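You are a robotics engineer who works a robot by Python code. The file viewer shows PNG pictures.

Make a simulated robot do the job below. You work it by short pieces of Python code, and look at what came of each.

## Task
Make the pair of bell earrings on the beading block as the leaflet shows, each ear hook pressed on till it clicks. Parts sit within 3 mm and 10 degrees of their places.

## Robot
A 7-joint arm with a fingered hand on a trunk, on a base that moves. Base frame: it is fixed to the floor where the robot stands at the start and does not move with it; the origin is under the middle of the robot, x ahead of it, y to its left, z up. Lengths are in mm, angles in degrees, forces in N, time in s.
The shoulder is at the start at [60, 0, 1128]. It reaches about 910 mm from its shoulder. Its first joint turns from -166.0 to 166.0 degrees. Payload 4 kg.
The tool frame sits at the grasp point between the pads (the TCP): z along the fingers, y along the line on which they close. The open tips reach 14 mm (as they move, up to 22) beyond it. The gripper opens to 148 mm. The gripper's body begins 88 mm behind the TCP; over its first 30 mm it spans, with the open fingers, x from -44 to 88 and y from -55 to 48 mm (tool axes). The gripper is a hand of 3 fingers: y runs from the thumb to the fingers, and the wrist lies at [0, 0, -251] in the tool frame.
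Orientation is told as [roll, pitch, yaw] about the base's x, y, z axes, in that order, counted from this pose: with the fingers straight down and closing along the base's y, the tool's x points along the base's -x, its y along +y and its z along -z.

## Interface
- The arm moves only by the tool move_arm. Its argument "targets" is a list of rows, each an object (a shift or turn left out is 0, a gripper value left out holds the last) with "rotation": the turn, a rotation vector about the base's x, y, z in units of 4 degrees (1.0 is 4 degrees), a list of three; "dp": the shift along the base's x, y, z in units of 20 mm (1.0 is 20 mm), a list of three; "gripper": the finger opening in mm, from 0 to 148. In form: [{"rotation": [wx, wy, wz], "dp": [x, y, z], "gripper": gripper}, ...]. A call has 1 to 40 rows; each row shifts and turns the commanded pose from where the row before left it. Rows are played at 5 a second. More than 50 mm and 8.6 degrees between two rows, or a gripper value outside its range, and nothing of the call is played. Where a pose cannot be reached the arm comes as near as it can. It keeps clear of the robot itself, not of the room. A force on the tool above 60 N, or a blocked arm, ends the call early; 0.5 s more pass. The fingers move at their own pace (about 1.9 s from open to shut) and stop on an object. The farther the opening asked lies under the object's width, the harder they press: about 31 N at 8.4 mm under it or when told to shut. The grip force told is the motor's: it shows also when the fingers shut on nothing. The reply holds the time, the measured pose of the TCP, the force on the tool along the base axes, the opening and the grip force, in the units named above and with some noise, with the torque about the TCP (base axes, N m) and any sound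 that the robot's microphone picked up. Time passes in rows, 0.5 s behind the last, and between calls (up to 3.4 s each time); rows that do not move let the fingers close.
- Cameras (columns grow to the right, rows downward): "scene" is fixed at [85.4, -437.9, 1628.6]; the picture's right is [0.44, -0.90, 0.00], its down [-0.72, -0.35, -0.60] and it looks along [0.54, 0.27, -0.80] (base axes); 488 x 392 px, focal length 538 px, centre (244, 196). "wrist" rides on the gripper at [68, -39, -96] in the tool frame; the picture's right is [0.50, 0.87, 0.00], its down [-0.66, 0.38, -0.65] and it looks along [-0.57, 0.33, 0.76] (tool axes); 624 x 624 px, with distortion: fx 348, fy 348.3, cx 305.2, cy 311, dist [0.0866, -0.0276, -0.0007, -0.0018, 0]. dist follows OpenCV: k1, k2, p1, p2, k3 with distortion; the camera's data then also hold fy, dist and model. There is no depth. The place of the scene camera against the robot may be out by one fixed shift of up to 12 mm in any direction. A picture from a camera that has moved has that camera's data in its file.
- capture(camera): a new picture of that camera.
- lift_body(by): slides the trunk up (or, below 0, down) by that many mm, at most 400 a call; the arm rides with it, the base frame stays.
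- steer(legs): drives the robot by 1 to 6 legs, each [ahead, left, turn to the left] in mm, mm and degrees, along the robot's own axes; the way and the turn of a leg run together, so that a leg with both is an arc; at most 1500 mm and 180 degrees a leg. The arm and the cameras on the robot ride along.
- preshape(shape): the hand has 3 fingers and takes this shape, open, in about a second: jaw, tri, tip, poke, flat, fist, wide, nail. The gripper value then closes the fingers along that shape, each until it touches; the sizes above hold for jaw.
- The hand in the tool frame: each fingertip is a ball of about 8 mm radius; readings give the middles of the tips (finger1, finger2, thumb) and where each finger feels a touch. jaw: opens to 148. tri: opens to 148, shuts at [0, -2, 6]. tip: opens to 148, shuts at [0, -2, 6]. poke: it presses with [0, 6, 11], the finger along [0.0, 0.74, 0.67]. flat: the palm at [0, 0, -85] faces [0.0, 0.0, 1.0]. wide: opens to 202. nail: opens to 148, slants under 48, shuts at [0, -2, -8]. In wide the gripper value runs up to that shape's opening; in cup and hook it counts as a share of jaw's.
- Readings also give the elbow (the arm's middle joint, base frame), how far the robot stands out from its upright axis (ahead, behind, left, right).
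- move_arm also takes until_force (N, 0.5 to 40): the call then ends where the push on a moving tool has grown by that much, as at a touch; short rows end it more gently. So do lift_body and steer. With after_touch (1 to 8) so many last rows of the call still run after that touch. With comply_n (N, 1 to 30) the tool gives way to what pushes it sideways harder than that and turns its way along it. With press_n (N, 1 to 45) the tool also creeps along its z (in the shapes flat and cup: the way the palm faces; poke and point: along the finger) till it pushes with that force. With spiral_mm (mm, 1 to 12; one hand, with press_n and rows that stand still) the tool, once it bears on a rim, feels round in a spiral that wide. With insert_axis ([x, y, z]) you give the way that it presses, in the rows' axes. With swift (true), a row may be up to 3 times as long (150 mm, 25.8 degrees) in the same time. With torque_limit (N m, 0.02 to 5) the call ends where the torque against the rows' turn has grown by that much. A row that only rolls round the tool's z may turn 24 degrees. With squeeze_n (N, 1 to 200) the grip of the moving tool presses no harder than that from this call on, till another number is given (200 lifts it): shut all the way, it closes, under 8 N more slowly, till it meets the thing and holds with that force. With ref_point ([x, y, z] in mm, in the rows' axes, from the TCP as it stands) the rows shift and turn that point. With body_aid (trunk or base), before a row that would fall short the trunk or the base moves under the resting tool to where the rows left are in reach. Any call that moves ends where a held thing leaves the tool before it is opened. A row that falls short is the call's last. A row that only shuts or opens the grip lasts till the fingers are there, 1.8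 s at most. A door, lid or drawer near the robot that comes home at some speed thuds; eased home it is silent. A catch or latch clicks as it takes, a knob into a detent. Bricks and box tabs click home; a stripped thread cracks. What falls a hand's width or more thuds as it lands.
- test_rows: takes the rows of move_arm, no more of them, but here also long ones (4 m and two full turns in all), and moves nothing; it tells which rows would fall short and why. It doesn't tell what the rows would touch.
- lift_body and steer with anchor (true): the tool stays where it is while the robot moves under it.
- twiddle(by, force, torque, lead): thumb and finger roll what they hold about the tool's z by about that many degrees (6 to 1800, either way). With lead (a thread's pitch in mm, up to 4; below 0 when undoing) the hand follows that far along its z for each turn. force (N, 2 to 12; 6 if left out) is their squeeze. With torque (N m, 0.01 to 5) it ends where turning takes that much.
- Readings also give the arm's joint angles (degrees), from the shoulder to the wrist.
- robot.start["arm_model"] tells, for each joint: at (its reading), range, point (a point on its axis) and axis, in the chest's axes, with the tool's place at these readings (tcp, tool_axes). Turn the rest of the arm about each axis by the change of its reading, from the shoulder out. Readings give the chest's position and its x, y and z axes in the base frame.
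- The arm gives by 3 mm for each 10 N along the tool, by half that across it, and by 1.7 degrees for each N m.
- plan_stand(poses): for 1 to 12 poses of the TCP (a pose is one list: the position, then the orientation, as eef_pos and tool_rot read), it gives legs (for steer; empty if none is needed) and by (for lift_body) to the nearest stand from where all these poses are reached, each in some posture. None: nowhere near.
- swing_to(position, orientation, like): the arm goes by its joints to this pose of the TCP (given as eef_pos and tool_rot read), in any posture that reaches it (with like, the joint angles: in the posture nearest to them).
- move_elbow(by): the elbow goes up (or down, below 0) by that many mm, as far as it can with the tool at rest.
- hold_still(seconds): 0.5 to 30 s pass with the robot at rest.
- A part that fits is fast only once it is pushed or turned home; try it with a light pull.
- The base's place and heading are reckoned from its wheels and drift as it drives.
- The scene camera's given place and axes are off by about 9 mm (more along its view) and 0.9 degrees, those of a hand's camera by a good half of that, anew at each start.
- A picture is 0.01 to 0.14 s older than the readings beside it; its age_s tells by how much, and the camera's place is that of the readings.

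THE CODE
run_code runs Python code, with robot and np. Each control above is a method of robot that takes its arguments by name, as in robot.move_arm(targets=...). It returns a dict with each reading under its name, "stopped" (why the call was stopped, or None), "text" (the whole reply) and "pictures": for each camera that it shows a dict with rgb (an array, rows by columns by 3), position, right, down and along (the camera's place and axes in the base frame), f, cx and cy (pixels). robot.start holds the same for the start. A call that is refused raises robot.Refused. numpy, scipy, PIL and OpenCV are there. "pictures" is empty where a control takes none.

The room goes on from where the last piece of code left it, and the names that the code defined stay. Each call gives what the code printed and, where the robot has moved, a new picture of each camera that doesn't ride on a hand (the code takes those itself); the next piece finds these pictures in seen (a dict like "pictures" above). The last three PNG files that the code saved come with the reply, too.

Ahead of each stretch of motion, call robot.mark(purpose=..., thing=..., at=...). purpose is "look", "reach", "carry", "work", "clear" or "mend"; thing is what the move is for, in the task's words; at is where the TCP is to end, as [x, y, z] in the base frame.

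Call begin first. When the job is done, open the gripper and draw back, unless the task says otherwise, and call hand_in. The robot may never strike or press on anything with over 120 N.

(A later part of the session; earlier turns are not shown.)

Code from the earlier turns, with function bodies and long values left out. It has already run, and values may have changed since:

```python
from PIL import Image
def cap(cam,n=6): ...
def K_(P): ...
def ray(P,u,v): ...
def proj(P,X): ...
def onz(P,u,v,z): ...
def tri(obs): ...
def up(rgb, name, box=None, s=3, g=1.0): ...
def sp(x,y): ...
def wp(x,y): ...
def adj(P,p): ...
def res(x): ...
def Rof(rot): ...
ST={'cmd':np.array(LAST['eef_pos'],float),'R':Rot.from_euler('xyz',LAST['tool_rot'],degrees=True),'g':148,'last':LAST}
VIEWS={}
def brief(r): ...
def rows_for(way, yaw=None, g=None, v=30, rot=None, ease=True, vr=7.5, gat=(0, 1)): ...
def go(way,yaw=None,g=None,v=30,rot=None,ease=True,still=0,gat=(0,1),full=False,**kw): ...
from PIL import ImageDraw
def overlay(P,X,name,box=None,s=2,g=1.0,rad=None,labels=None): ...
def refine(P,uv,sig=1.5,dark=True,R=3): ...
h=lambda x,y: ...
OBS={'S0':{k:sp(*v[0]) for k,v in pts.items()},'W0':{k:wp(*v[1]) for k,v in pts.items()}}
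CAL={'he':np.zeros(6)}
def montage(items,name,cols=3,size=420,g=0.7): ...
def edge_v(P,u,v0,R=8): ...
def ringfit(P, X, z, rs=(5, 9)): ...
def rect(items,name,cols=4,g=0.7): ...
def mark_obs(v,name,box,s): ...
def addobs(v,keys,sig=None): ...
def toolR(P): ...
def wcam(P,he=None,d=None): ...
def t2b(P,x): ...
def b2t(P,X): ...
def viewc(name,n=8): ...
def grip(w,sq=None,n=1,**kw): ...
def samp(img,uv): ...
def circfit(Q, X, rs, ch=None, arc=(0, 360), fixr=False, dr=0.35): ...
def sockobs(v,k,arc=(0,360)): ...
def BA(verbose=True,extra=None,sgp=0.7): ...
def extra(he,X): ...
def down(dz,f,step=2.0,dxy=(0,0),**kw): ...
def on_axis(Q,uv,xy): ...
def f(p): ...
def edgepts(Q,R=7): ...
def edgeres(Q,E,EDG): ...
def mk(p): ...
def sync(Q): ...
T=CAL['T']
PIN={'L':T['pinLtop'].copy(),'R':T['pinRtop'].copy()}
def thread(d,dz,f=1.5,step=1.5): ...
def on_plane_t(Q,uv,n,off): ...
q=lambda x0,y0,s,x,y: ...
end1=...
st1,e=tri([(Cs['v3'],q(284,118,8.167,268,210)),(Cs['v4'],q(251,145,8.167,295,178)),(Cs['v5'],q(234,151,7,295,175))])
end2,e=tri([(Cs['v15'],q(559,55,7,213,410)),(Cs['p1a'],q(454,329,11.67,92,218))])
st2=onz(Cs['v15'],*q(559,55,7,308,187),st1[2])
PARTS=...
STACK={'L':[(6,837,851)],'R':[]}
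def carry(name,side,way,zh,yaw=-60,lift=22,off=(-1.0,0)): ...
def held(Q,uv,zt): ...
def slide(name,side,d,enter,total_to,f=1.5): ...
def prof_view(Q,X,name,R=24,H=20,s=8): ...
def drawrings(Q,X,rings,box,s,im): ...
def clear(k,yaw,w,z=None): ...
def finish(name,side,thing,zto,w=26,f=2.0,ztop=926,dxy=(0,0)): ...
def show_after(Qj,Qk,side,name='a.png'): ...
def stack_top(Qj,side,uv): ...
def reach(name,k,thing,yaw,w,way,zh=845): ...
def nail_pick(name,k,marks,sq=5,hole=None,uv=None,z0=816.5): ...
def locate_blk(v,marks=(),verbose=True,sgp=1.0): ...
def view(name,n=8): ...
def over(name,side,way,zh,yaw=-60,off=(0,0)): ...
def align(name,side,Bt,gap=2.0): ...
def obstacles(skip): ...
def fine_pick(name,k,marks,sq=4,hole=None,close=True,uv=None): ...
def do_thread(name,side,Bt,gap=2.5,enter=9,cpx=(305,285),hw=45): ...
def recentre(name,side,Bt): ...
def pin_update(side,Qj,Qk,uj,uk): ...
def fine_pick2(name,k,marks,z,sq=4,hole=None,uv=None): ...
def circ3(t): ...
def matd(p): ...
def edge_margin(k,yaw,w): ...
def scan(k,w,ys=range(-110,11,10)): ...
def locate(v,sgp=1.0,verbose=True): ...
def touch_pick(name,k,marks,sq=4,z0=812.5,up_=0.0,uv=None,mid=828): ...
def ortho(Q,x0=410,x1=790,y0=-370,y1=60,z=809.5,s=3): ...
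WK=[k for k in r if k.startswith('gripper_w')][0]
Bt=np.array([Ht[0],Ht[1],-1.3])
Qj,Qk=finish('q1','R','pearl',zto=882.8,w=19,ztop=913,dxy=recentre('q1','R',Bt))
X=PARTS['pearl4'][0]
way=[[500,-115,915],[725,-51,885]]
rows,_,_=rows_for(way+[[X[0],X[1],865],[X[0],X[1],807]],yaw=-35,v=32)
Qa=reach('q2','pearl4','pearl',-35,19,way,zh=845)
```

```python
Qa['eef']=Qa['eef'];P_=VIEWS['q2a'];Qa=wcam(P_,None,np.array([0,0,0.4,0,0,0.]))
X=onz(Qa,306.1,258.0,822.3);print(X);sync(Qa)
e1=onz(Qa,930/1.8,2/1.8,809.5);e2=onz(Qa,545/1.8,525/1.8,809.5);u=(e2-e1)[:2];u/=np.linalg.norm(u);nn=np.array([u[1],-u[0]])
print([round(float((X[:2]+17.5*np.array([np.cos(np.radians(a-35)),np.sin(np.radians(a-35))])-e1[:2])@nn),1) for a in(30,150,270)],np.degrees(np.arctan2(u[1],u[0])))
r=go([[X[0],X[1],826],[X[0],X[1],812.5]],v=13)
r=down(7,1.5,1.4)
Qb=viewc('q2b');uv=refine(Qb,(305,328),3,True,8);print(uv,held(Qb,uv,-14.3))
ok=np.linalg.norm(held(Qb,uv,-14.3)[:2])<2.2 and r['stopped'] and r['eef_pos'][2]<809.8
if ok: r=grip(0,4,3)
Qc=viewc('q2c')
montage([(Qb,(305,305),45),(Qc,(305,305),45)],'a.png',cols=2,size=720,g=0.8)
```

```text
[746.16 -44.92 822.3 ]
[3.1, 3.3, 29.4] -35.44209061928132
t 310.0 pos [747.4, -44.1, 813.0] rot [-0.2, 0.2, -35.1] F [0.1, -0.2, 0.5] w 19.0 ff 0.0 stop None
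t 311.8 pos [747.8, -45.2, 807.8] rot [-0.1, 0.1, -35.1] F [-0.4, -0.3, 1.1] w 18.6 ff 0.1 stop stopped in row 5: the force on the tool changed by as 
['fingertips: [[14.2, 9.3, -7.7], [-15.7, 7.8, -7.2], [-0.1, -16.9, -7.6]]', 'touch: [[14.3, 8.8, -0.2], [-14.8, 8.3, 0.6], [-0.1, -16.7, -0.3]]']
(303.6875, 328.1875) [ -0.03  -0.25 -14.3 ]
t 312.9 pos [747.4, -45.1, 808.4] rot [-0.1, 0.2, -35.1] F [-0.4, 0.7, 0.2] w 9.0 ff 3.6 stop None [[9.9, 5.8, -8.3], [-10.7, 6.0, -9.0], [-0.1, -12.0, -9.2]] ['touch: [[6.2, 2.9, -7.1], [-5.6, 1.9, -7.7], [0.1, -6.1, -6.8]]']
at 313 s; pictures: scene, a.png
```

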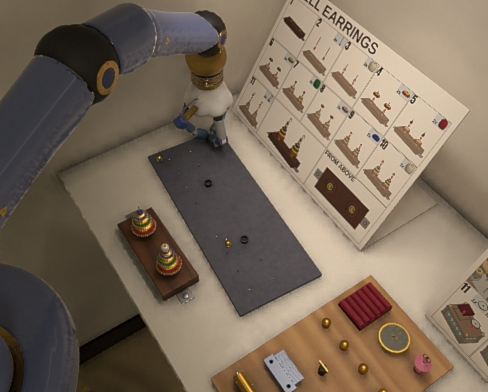

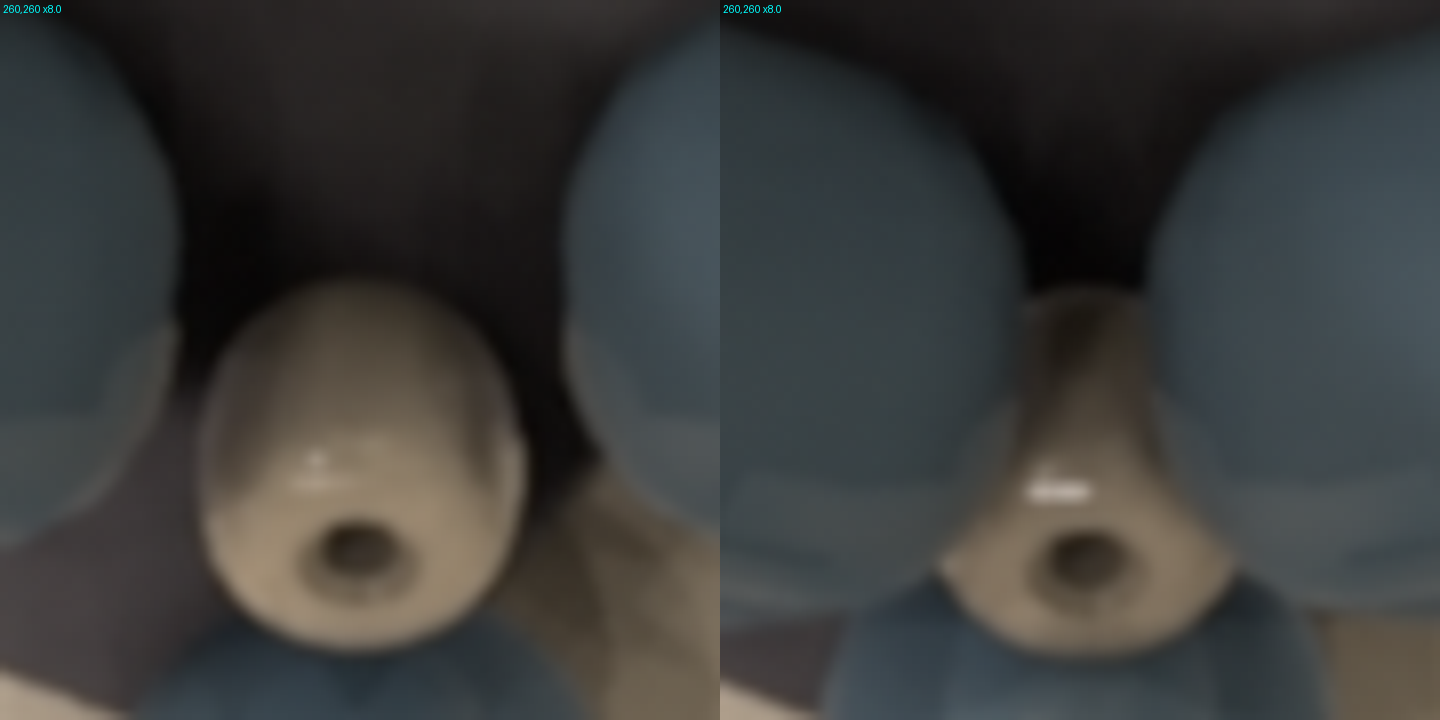

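```python
robot.mark(purpose='carry',thing='pearl',at=[float(PIN['L'][0]),float(PIN['L'][1]),883])
c=ST['cmd'].copy()
r=go([[c[0],c[1],835]],v=12);print(r['fingertips'],r.get('touch'))
Qd=viewc('q2d',4)
if r.get('touch') is not None and r[WK]>7:
    PARTS.pop('pearl4')
    Q=over('q2','L',[[c[0]-25,c[1]-2,875],[590,-51,912]],906.5)
    montage([(Qd,(305,305),45),(Q,(305,305),45),(Q,(305,265),100)],'a.png',cols=3,size=600,g=0.8)
else: montage([(Qd,(305,305),45)],'a.png',cols=1,size=600,g=0.6)
```

```text
t 313.9 pos [747.1, -45.5, 834.8] rot [-0.2, 0.2, -35.1] F [0.6, 0.3, -0.8] w 8.9 ff 3.9 stop None
[[9.9, 5.8, -8.3], [-10.7, 6.0, -9.0], [-0.1, -12.0, -9.2]] [[4.7, 3.7, -7.8], [-5.0, 2.6, -8.1], [0.1, -5.5, -8.5]]
t 316.9 pos [485.4, -53.1, 905.7] rot [-0.1, 0.0, -59.9] F [0.0, -0.1, 0.4] w 8.7 ff 3.9 stop None
[[11.6, 4.9, -9.4], [-10.7, 6.0, -9.0], [-0.1, -12.0, -9.2]] [[5.5, 3.5, -7.7], [-5.2, 2.8, -8.9], [-0.2, -5.3, -8.7]]
q2f blk true [484.44 -53.94 905.39] -cmd [ 1.72  1.11 -1.11] n {'far': 26, 'left': 25, 'near': 64, 'right': 5} med 0.18
pin in tool [-0.1  -2.04  3.68] [[298.83 288.57]]
at 317 s; pictures: scene, a.png
```

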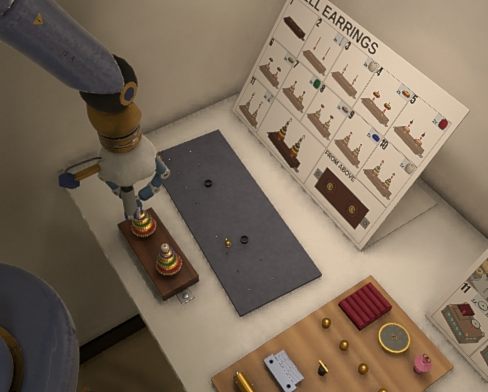

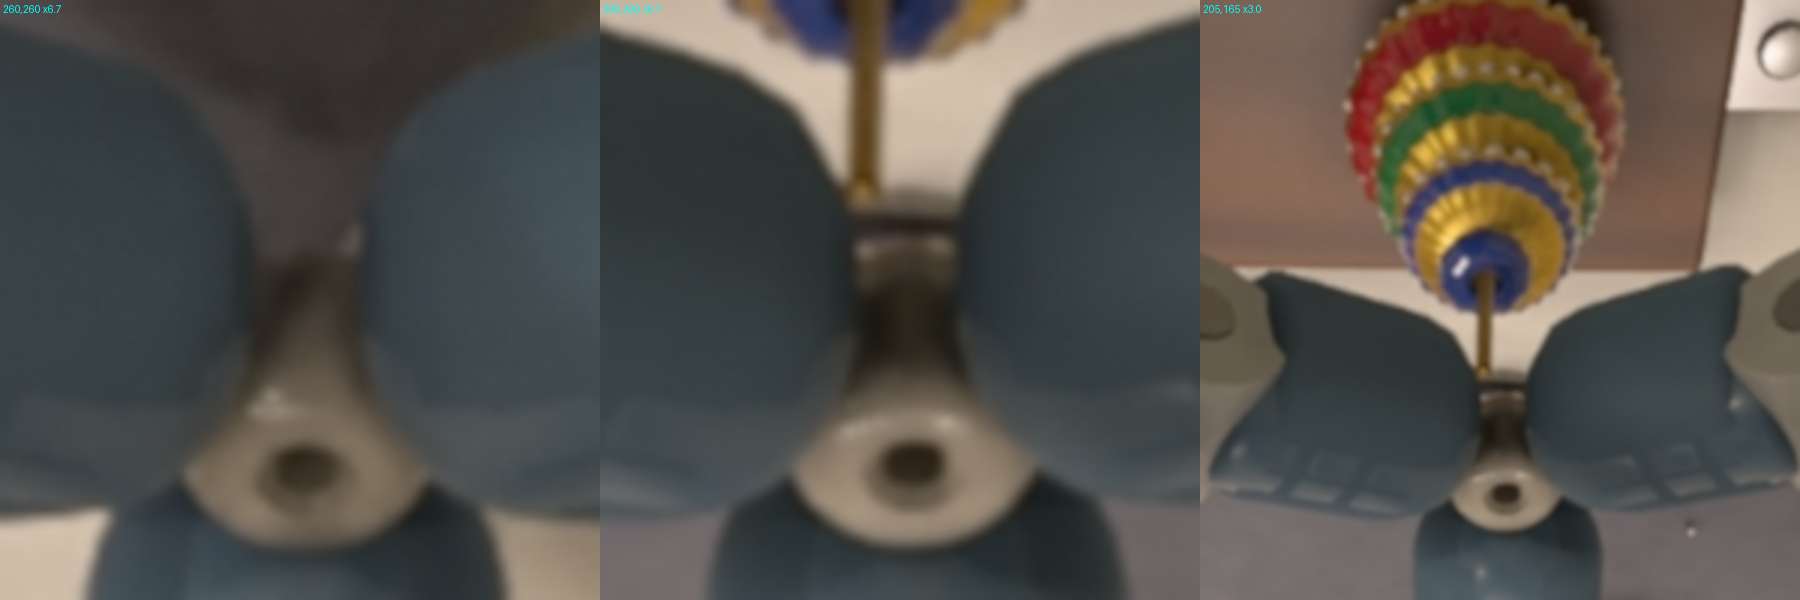

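```python
Ht=held(Q,(306.5,329.2),-14.6);print(Ht)
Bt=np.array([Ht[0],Ht[1],-1.3])
r=do_thread('q2','L',Bt,gap=2.8,enter=9,cpx=(305,305))
```

```text
[  0.27   0.53 -14.6 ]
shift [-2.04 -1.62 -2.18]
t 317.4 pos [483.4, -58.2, 903.9] rot [-0.1, 0.1, -59.9] F [0.8, -0.5, 0.3] w 9.2 ff 4.4 stop None
q2fx blk true [482.37 -56.45 903.39] -cmd [-0.03 -0.89  0.18] n {'far': 18, 'left': 25, 'near': 65, 'right': 8} med 0.13
rest [ 0.03  0.89 -2.98] [[10.3, 4.7, -8.6], [-10.7, 6.0, -9.0], [-0.1, -12.0, -9.2]]
t 318.9 pos [481.4, -55.1, 894.9] rot [-0.2, 0.2, -59.7] F [-0.9, 0.2, 0.0] w 9.3 ff 4.3 stop None [[11.5, 4.6, -7.8], [-10.7, 6.0, -9.0], [-0.1, -12.0, -9.2]] [[5.1, 3.5, -8.0], [-4.7, 1.7, -8.1], [-0.9, -5.1, -8.4]] []
q2h blk true [482.04 -55.26 894.56] -cmd [-0.36  0.43  0.17] n {'far': 0, 'left': 22, 'near': 63, 'right': 4} med 0.18
pin in tool [-0.15  0.67 -7.16]
[[306.01 313.48]]
at 319 s; pictures: scene, a.png
```

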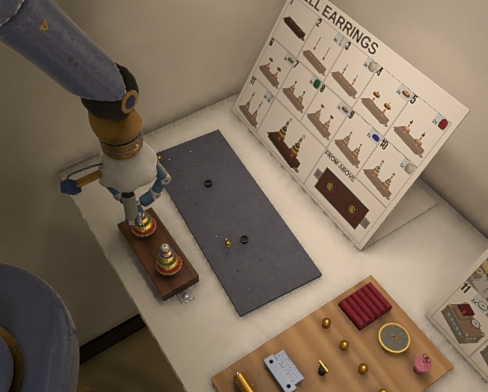

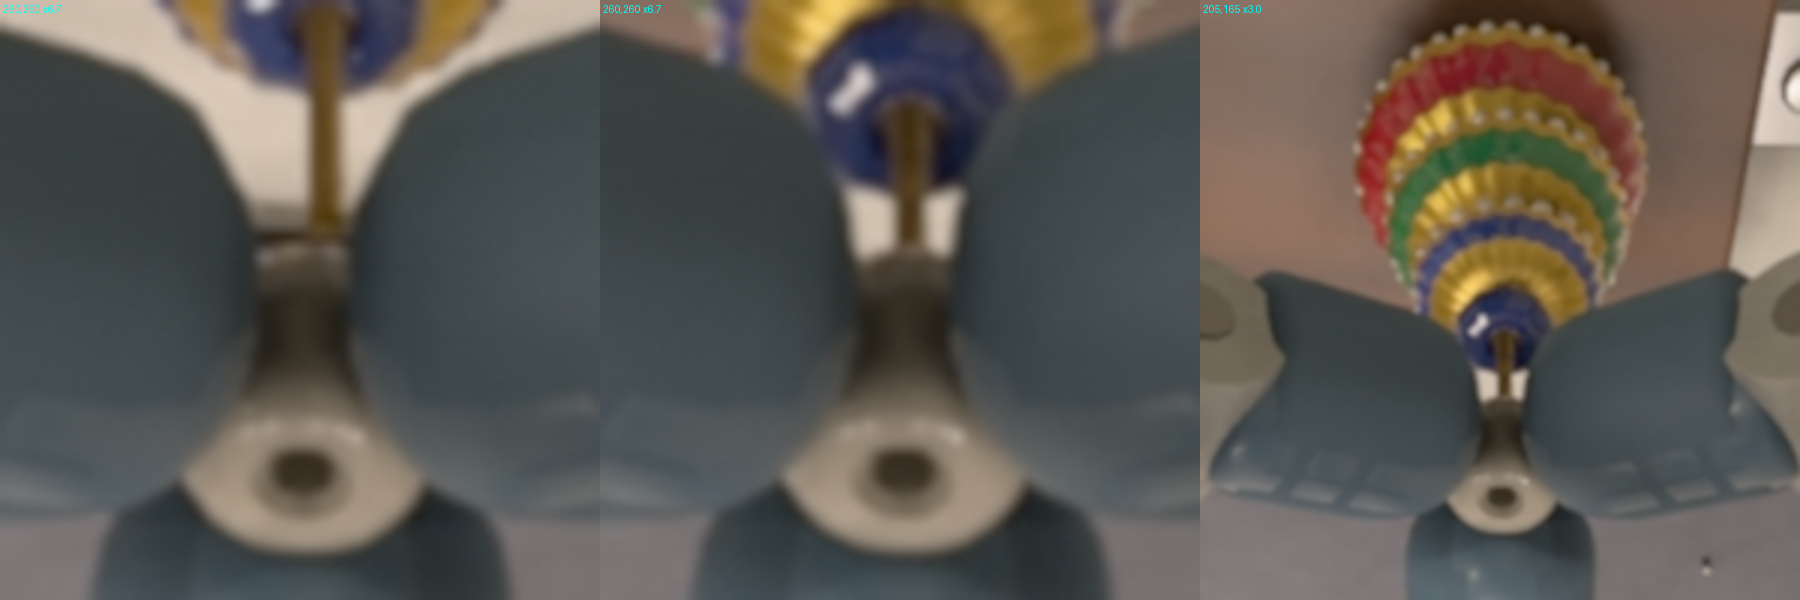

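```python
Qj,Qk=finish('q2','L','pearl',zto=882,w=19,ztop=913,dxy=recentre('q2','L',Bt))
if Qj is not None: show_after(Qj,Qk,'L')
STACK['L'].append((6,884,897))
```

```text
t 319.9 pos [482.7, -55.4, 881.7] rot [-0.2, 0.2, -59.7] F [-0.5, -0.1, 0.8] w 9.3 ff 4.0 stop None [[11.3, 5.1, -8.7], [-10.7, 6.0, -9.0], [-0.1, -12.0, -9.2]] [[5.0, 3.0, -7.9], [-4.8, 2.3, -7.3], [-0.6, -5.3, -7.7]] []
t 321.1 pos [482.6, -55.4, 881.9] rot [-0.1, 0.2, -59.7] F [-0.1, -1.1, -1.1] w 18.8 ff 0.1 stop None [[14.8, 8.5, -9.0], [-14.8, 8.8, -9.2], [-0.1, -16.8, -8.3]] []
q2j blk true [482.25 -55.61 881.92] -cmd [-0.04 -0.14 -0.08] n {'far': 0, 'left': 17, 'near': 58, 'right': 0} med 0.21
t 321.9 pos [482.1, -55.1, 913.0] rot [-0.1, 0.1, -59.7] F [-0.2, 0.2, -0.7] w 19.6 ff 0.0 stop None
q2k blk true [483.3  -54.73 912.93] -cmd [ 0.58  0.32 -0.07] n {'far': 24, 'left': 25, 'near': 66, 'right': 10} med 0.15
at 322 s; pictures: scene, a.png
```

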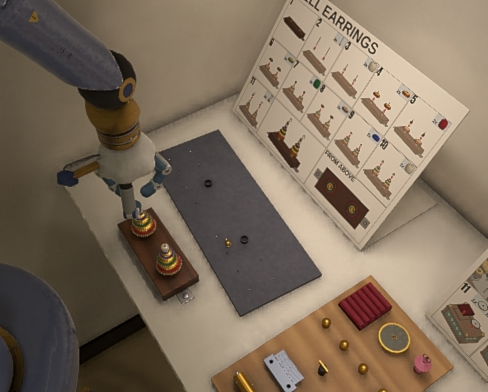

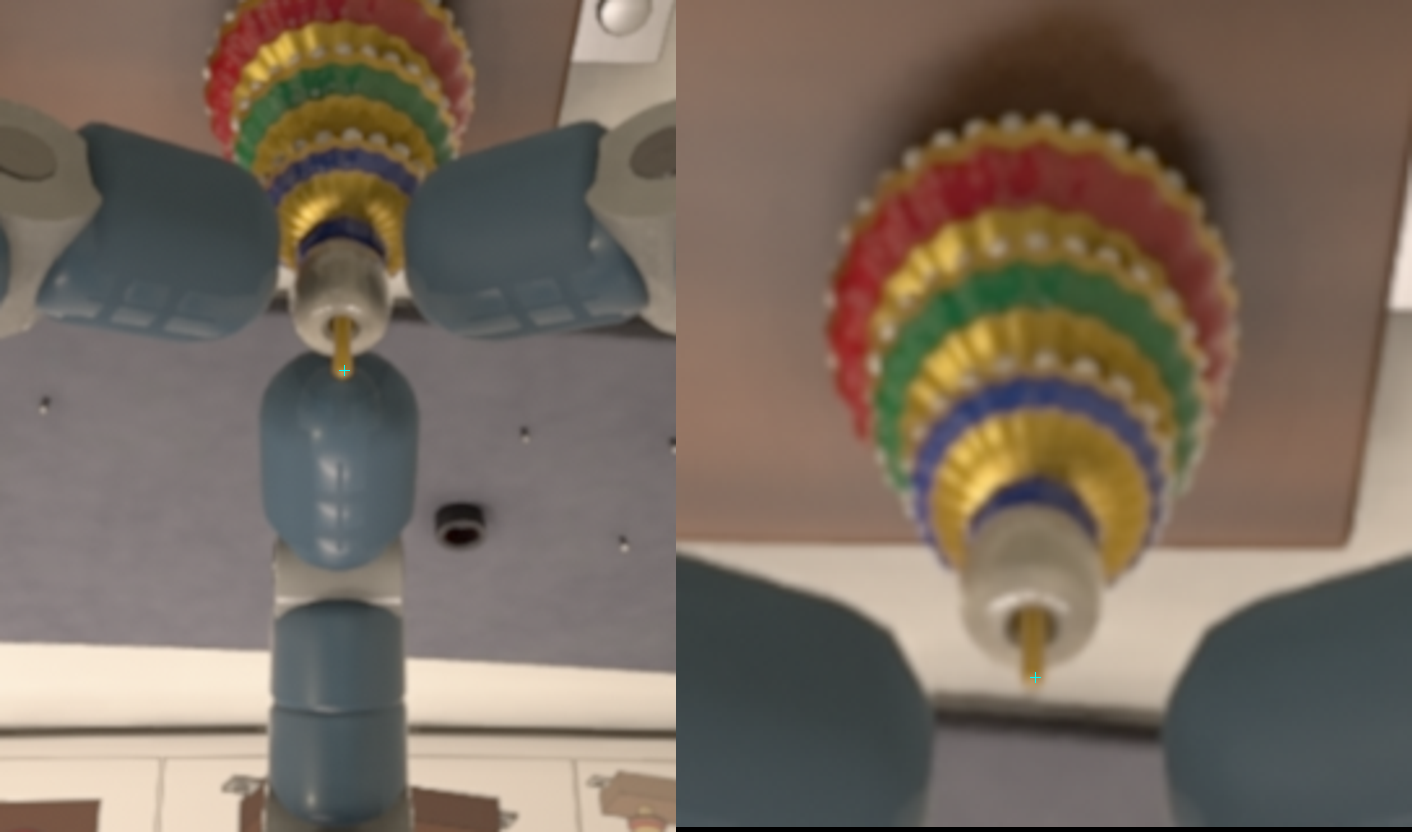

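```python
print(stack_top(Qj,'L',(175+342/2.6-.5,200+326/2.6-.5)),stack_top(Qk,'L',(225+(1031-676)/4.6-.5,130+625/4.6-.5)))
P=VIEWS['s1a']
a=np.clip(255*(P['rgb']/255)**1.0,0,255).astype(np.uint8)
Image.fromarray(a).crop((30,400,610,624)).rotate(180).resize((1740,672),Image.BICUBIC).save('a.png')
# views in which the hooks are seen large
res={'h1':[],'h2':[]}
for v,P in VIEWS.items():
    if 'eef' not in P or 'rot' not in P: continue
    try: Qv=wcam(P)
    except Exception: continue
    for k,s in(('h1',st1),('h2',st2)):
        X=np.array([s[0],s[1],828.]);dep=(X-Qv['position'])@Qv['along'];uv=proj(Qv,X)[0]
        if dep>30 and 25<uv[0]<600 and 25<uv[1]<600 and dep/np.linalg.norm(X-Qv['position'])>0.65: res[k].append((round(float(np.linalg.norm(X-Qv['position']))),v))
for k in res: print(k,sorted(res[k])[:40])
print(st1,end1,st2,end2)
```

```text
[482.61 -55.26 894.62] [482.55 -55.35 894.58]
h1 [(116, 'n2b'), (116, 'n2c'), (118, 'r1b'), (119, 'r1c'), (120, 'g1b'), (120, 'g1c'), (120, 'r2c'), (121, 'r2b'), (121, 'v5'), (122, 'v6'), (123, 'g2b'), (123, 'g2c'), (124, 'b1b'), (124, 'b1c'), (128, 'g1d'), (128, 'g2a'), (128, 'p2b'), (128, 'r1d'), (129, 'p2c'), (131, 'r2a'), (136, 'f1c'), (136, 'g2d'), (136, 'tmp'), (136, 'tmp1'), (136, 'v4'), (137, 'f1b'), (137, 'r2d'), (137, 'tmp0'), (143, 'b1d'), (143, 'n2a'), (145, 'r1a'), (145, 'v7'), (146, 'g1a'), (153, 'b1a'), (153, 'p2a'), (154, 'f1a'), (154, 'f1d'), (162, 'v3'), (204, 'r2i'), (204, 'r2j')]
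h2 [(105, 'n1b'), (105, 'n1c'), (116, 's2_b'), (116, 's2_c'), (121, 'n1d'), (130, 'n1a'), (141, 's2_a'), (142, 's2_d'), (166, 'p1b'), (166, 'p1d'), (167, 'p1c'), (180, 'p1e'), (184, 'p1a'), (243, 'r3i'), (243, 'r3j'), (251, 'g3i'), (252, 'g3j'), (254, 'p1i'), (254, 'p1j'), (259, 'n1i'), (259, 'n1j'), (259, 's2_i'), (259, 's2_j'), (259, 'v25'), (259, 'v26'), (263, 'b2i'), (263, 'b2j'), (265, 'r3h'), (266, 'f1i'), (266, 'f1j'), (266, 'q2i'), (266, 'q2j'), (266, 's2_h'), (267, 'g3h'), (267, 'v24'), (269, 'r3fx'), (270, 'g3fx'), (272, 's2_fx'), (274, 'f1h'), (274, 'n1h')]
[ 528.27 -196.53  824.53] [ 519.37 -197.86  828.16] [643.26  14.75 824.53] [649.16   8.04 829.76]
at 322 s; pictures: a.png
```

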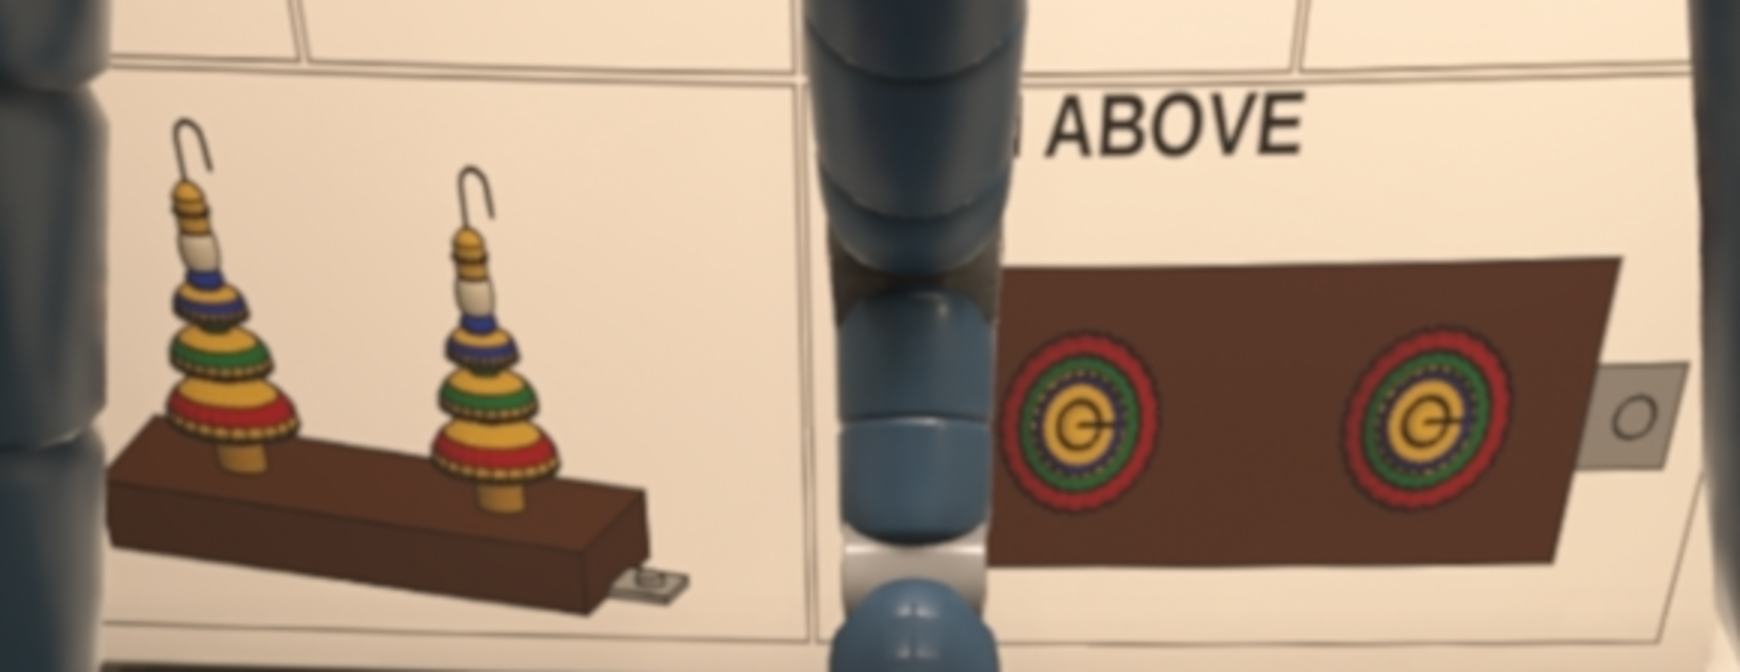

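```python
it=[(wcam(VIEWS[v]),np.array([st1[0],st1[1],826.]),55) for v in('n2b','r1b','g1b','r2b','v5','b1b','g1d','p2b','f1b','v4','r1a','v7')]
montage(it,'a.png',cols=4,size=440,g=0.7)
it=[(wcam(VIEWS[v]),np.array([st2[0],st2[1],826.]),55) for v in('n1b','s2_b','n1d','n1a','p1b','p1e','p1a','s2_d')]
montage(it,'b.png',cols=4,size=440,g=0.7)
```

```text
at 322 s; pictures: a.png, b.png
```

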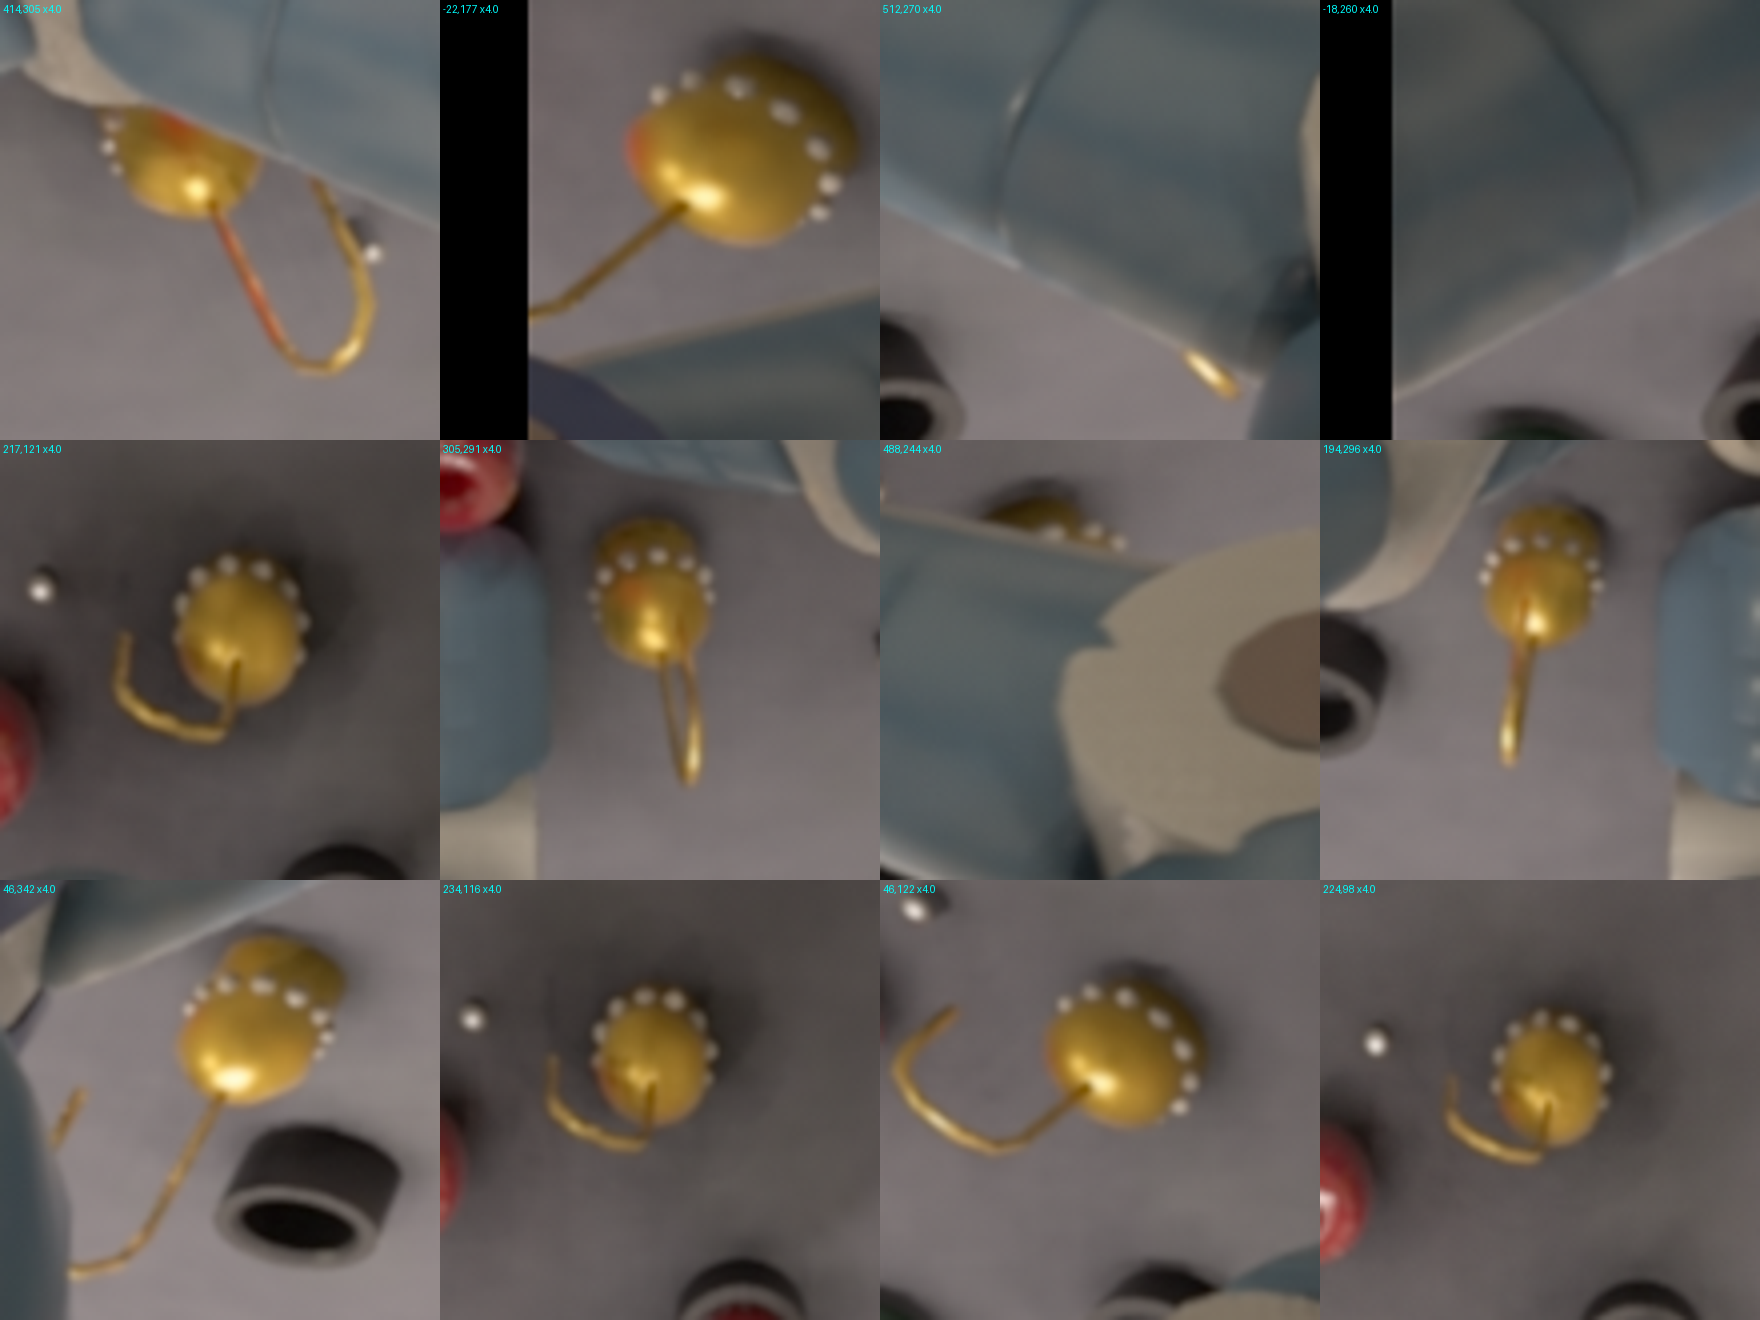

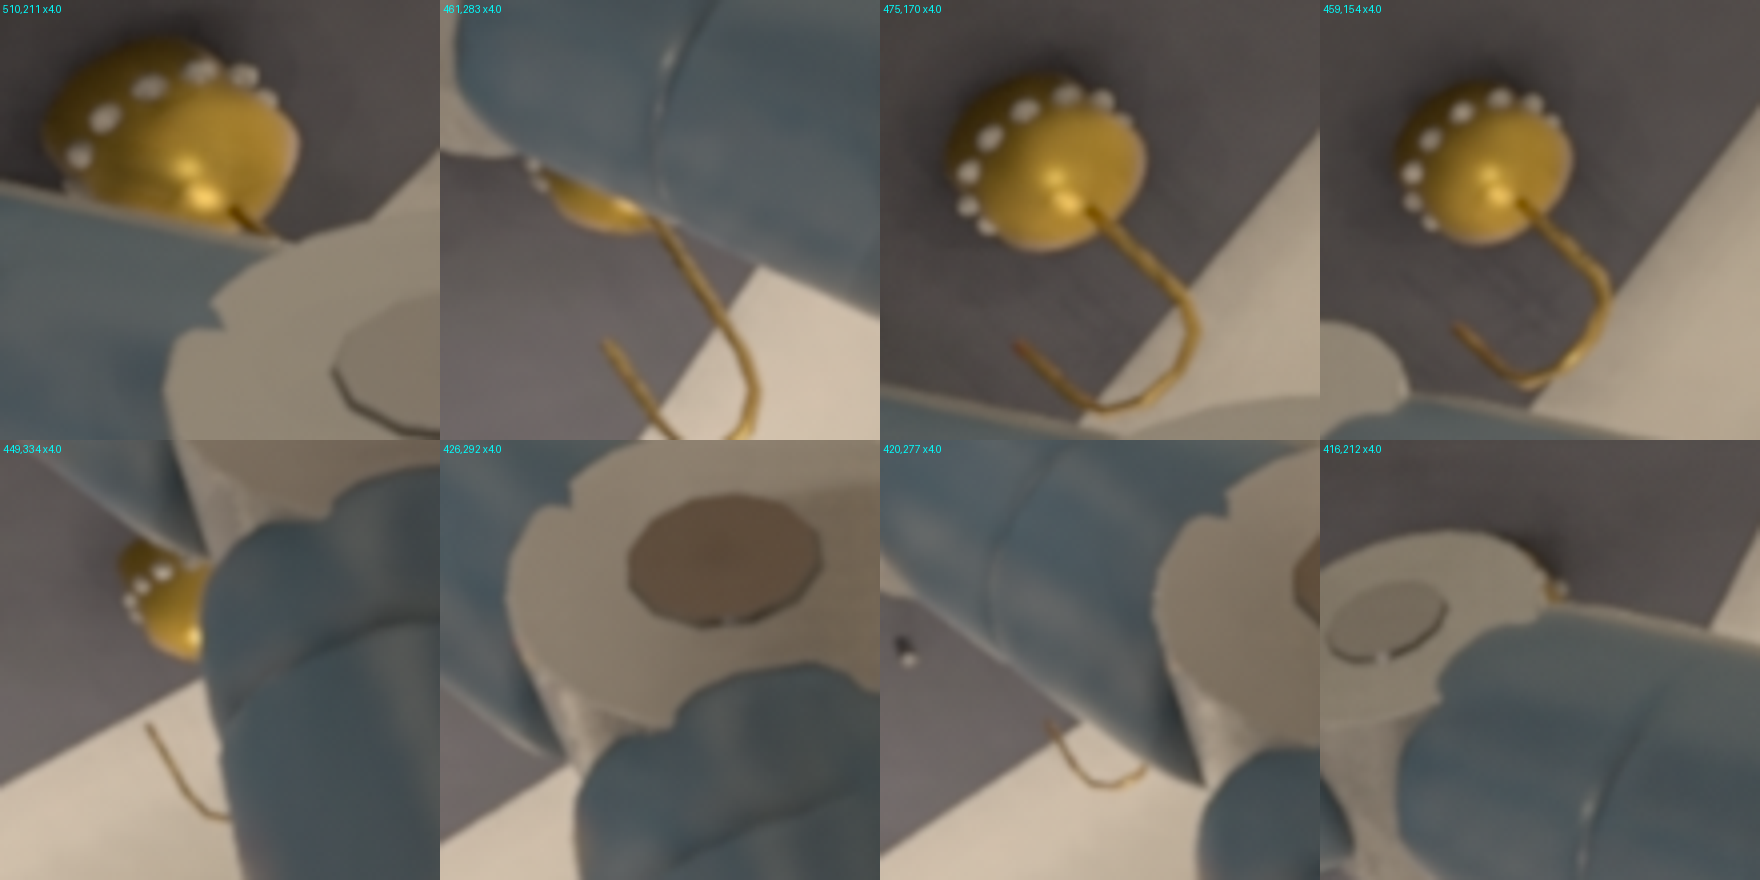

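```python
def getQ(v):
    return CAL['C'].get(v) or wcam(VIEWS[v])
def ring(c,z,r,n=40): return np.array([[c[0]+r*np.cos(t),c[1]+r*np.sin(t),z] for t in np.linspace(0,2*np.pi,n)])
def drawm(items,name,cols=3,size=600,g=0.7):
    ims=[]
    for Q,c,hw,lines in items:
        if len(c)==3:c=proj(Q,c)[0]
        u,v=int(round(c[0])),int(round(c[1]));s=size/2/hw
        a=np.clip(255*(Q['rgb']/255)**g,0,255).astype(np.uint8)
        im=Image.fromarray(a).crop((u-hw,v-hw,u+hw,v+hw)).resize((size,size),Image.BICUBIC);d=ImageDraw.Draw(im)
        for L in lines:
            p=(proj(Q,L)+.5-[u-hw,v-hw])*s;d.line([tuple(x) for x in p],fill=(0,255,255))
        d.text((3,3),f'{u-hw},{v-hw} x{s:.2f}',fill=(0,255,255));ims.append(im)
    R=(len(ims)+cols-1)//cols;M=Image.new('RGB',(cols*size,R*size))
    for i,im in enumerate(ims):M.paste(im,((i%cols)*size,(i//cols)*size))
    M.save(name)
def wire(c,az,ztop=824.5,zs=838,R=4.5,ze=829):
    u=np.array([np.cos(np.radians(az)),np.sin(np.radians(az)),0]);c=np.array([c[0],c[1],0.])
    return np.array([c+[0,0,ztop]]+[c+u*R*(1-np.cos(t))+[0,0,zs+R*np.sin(t)] for t in np.linspace(0,np.pi,9)]+[c+2*R*u+[0,0,ze]])
print([v for v in('f1b','p2b','b1b','r1b','v5','r1a','n1d','n1a','n1b') if v in CAL['C']])
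def hl(c,az): return [ring(c,810.3,4.7),ring(c,817.3,5.5),wire(c,az)]
drawm([(getQ(v),np.array([st1[0],st1[1],826.]),50,hl(st1,-171.5)) for v in('p2b','b1b','r1b','v5','r1a')]+[(getQ('n1d'),np.array([st2[0],st2[1],826.]),55,hl(st2,-48.7))],'a.png')
```

```text
['p2b', 'b1b', 'r1b', 'v5', 'r1a', 'n1a', 'n1b']
at 322 s; pictures: a.png
```

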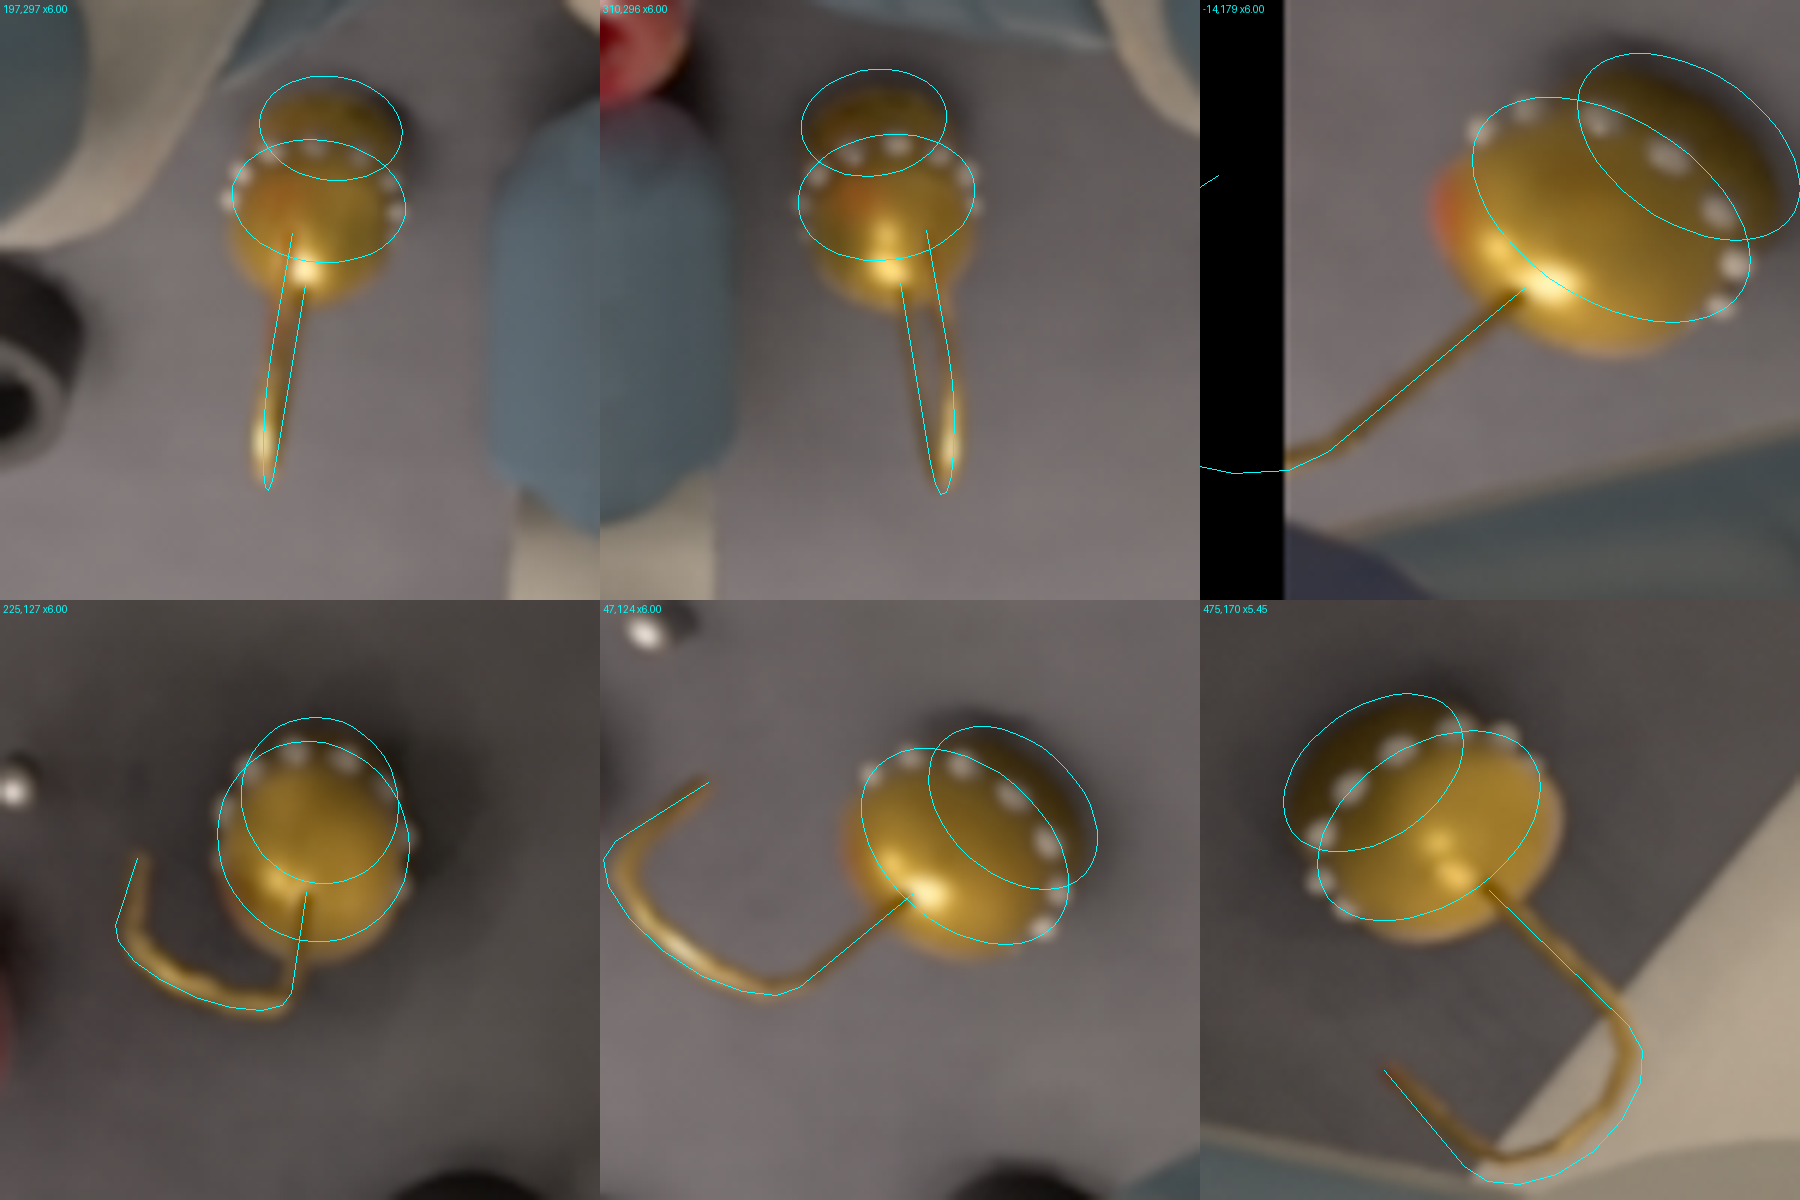

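```python
scan('hook1',24,range(-130,-89,10));scan('hook2',24,range(-10,31,10))
X=PARTS['hook2'][0]
way=[[520,-38,916],[628,8,893]]
rows,_,_=rows_for(way+[[X[0],X[1],872],[X[0],X[1],809]],yaw=11.6,v=32)
print(robot.test_rows(targets=rows)['text'])
# wall line from the last near view
Qw=wcam(VIEWS['q2a']);w1=onz(Qw,1120/1.8,282/1.8,806);w2=onz(Qw,610/1.8,780/1.8,806);u=(w2-w1)[:2];u/=np.linalg.norm(u);nn=np.array([u[1],-u[0]]);print(w1,w2,(X[:2]-w1[:2])@nn,np.degrees(np.arctan2(-nn[1],-nn[0])))
```

```text
nail hook1 24 [(-130, 9.6, 'hold1', 23.1), (-120, 6.1, 'hold1', 23.1), (-110, 2.4, 'hold1', 23.7), (-100, -2.2, 'hold1', 24.9), (-90, -5.4, 'hold1', 26.7)]
nail hook2 24 [(-10, 55.4, 'hold2', -5.0), (0, 55.4, 'hold2', -5.0), (10, 57.7, 'hold2', -4.3), (20, 61.9, 'hold2', -3.1), (30, 67.6, 'hold2', -1.4)]
every row is in reach
fingertips at the last pose, as now bent (base frame): [[626.0, 19.0, 818.0], [655.0, 26.0, 818.0], [646.0, -2.0, 817.0]]
[726.71  63.49 806.  ] [897.91 -34.61 806.  ] 83.7808515519092 60.186602027894466
at 322 s; pictures: scene
```

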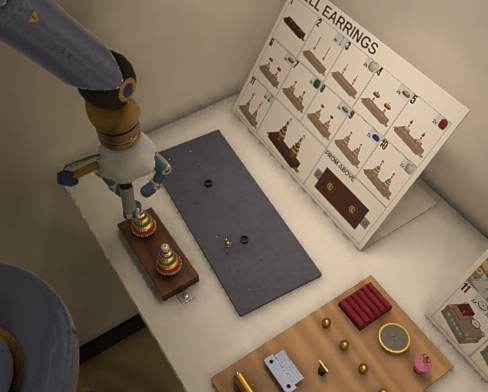

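```python
X=PARTS['hook2'][0]
robot.mark(purpose='reach',thing='ear hook',at=[float(X[0]),float(X[1]),810.5])
r=go(way+[[X[0],X[1],872],[X[0],X[1],851]],yaw=11.6,g=24,v=32,still=1)
Qa=viewc('k1a')
def hl(c,az): return [ring(c,811.3,4.7),ring(c,817.6,5.3),wire(c,az,zs=837.8,R=4.35)]
drawm([(Qa,np.array([st2[0],st2[1],826.]),50,hl(st2,-48.7)),(Qa,(312,312),312,hl(st2,-48.7))],'a.png',cols=2,size=850)
```

```text
t 325.0 pos [642.7, 14.9, 851.2] rot [0.2, 0.0, 11.4] F [0.2, -0.2, -0.4] w 23.9 ff 0.0 stop None
at 325 s; pictures: scene, a.png
```

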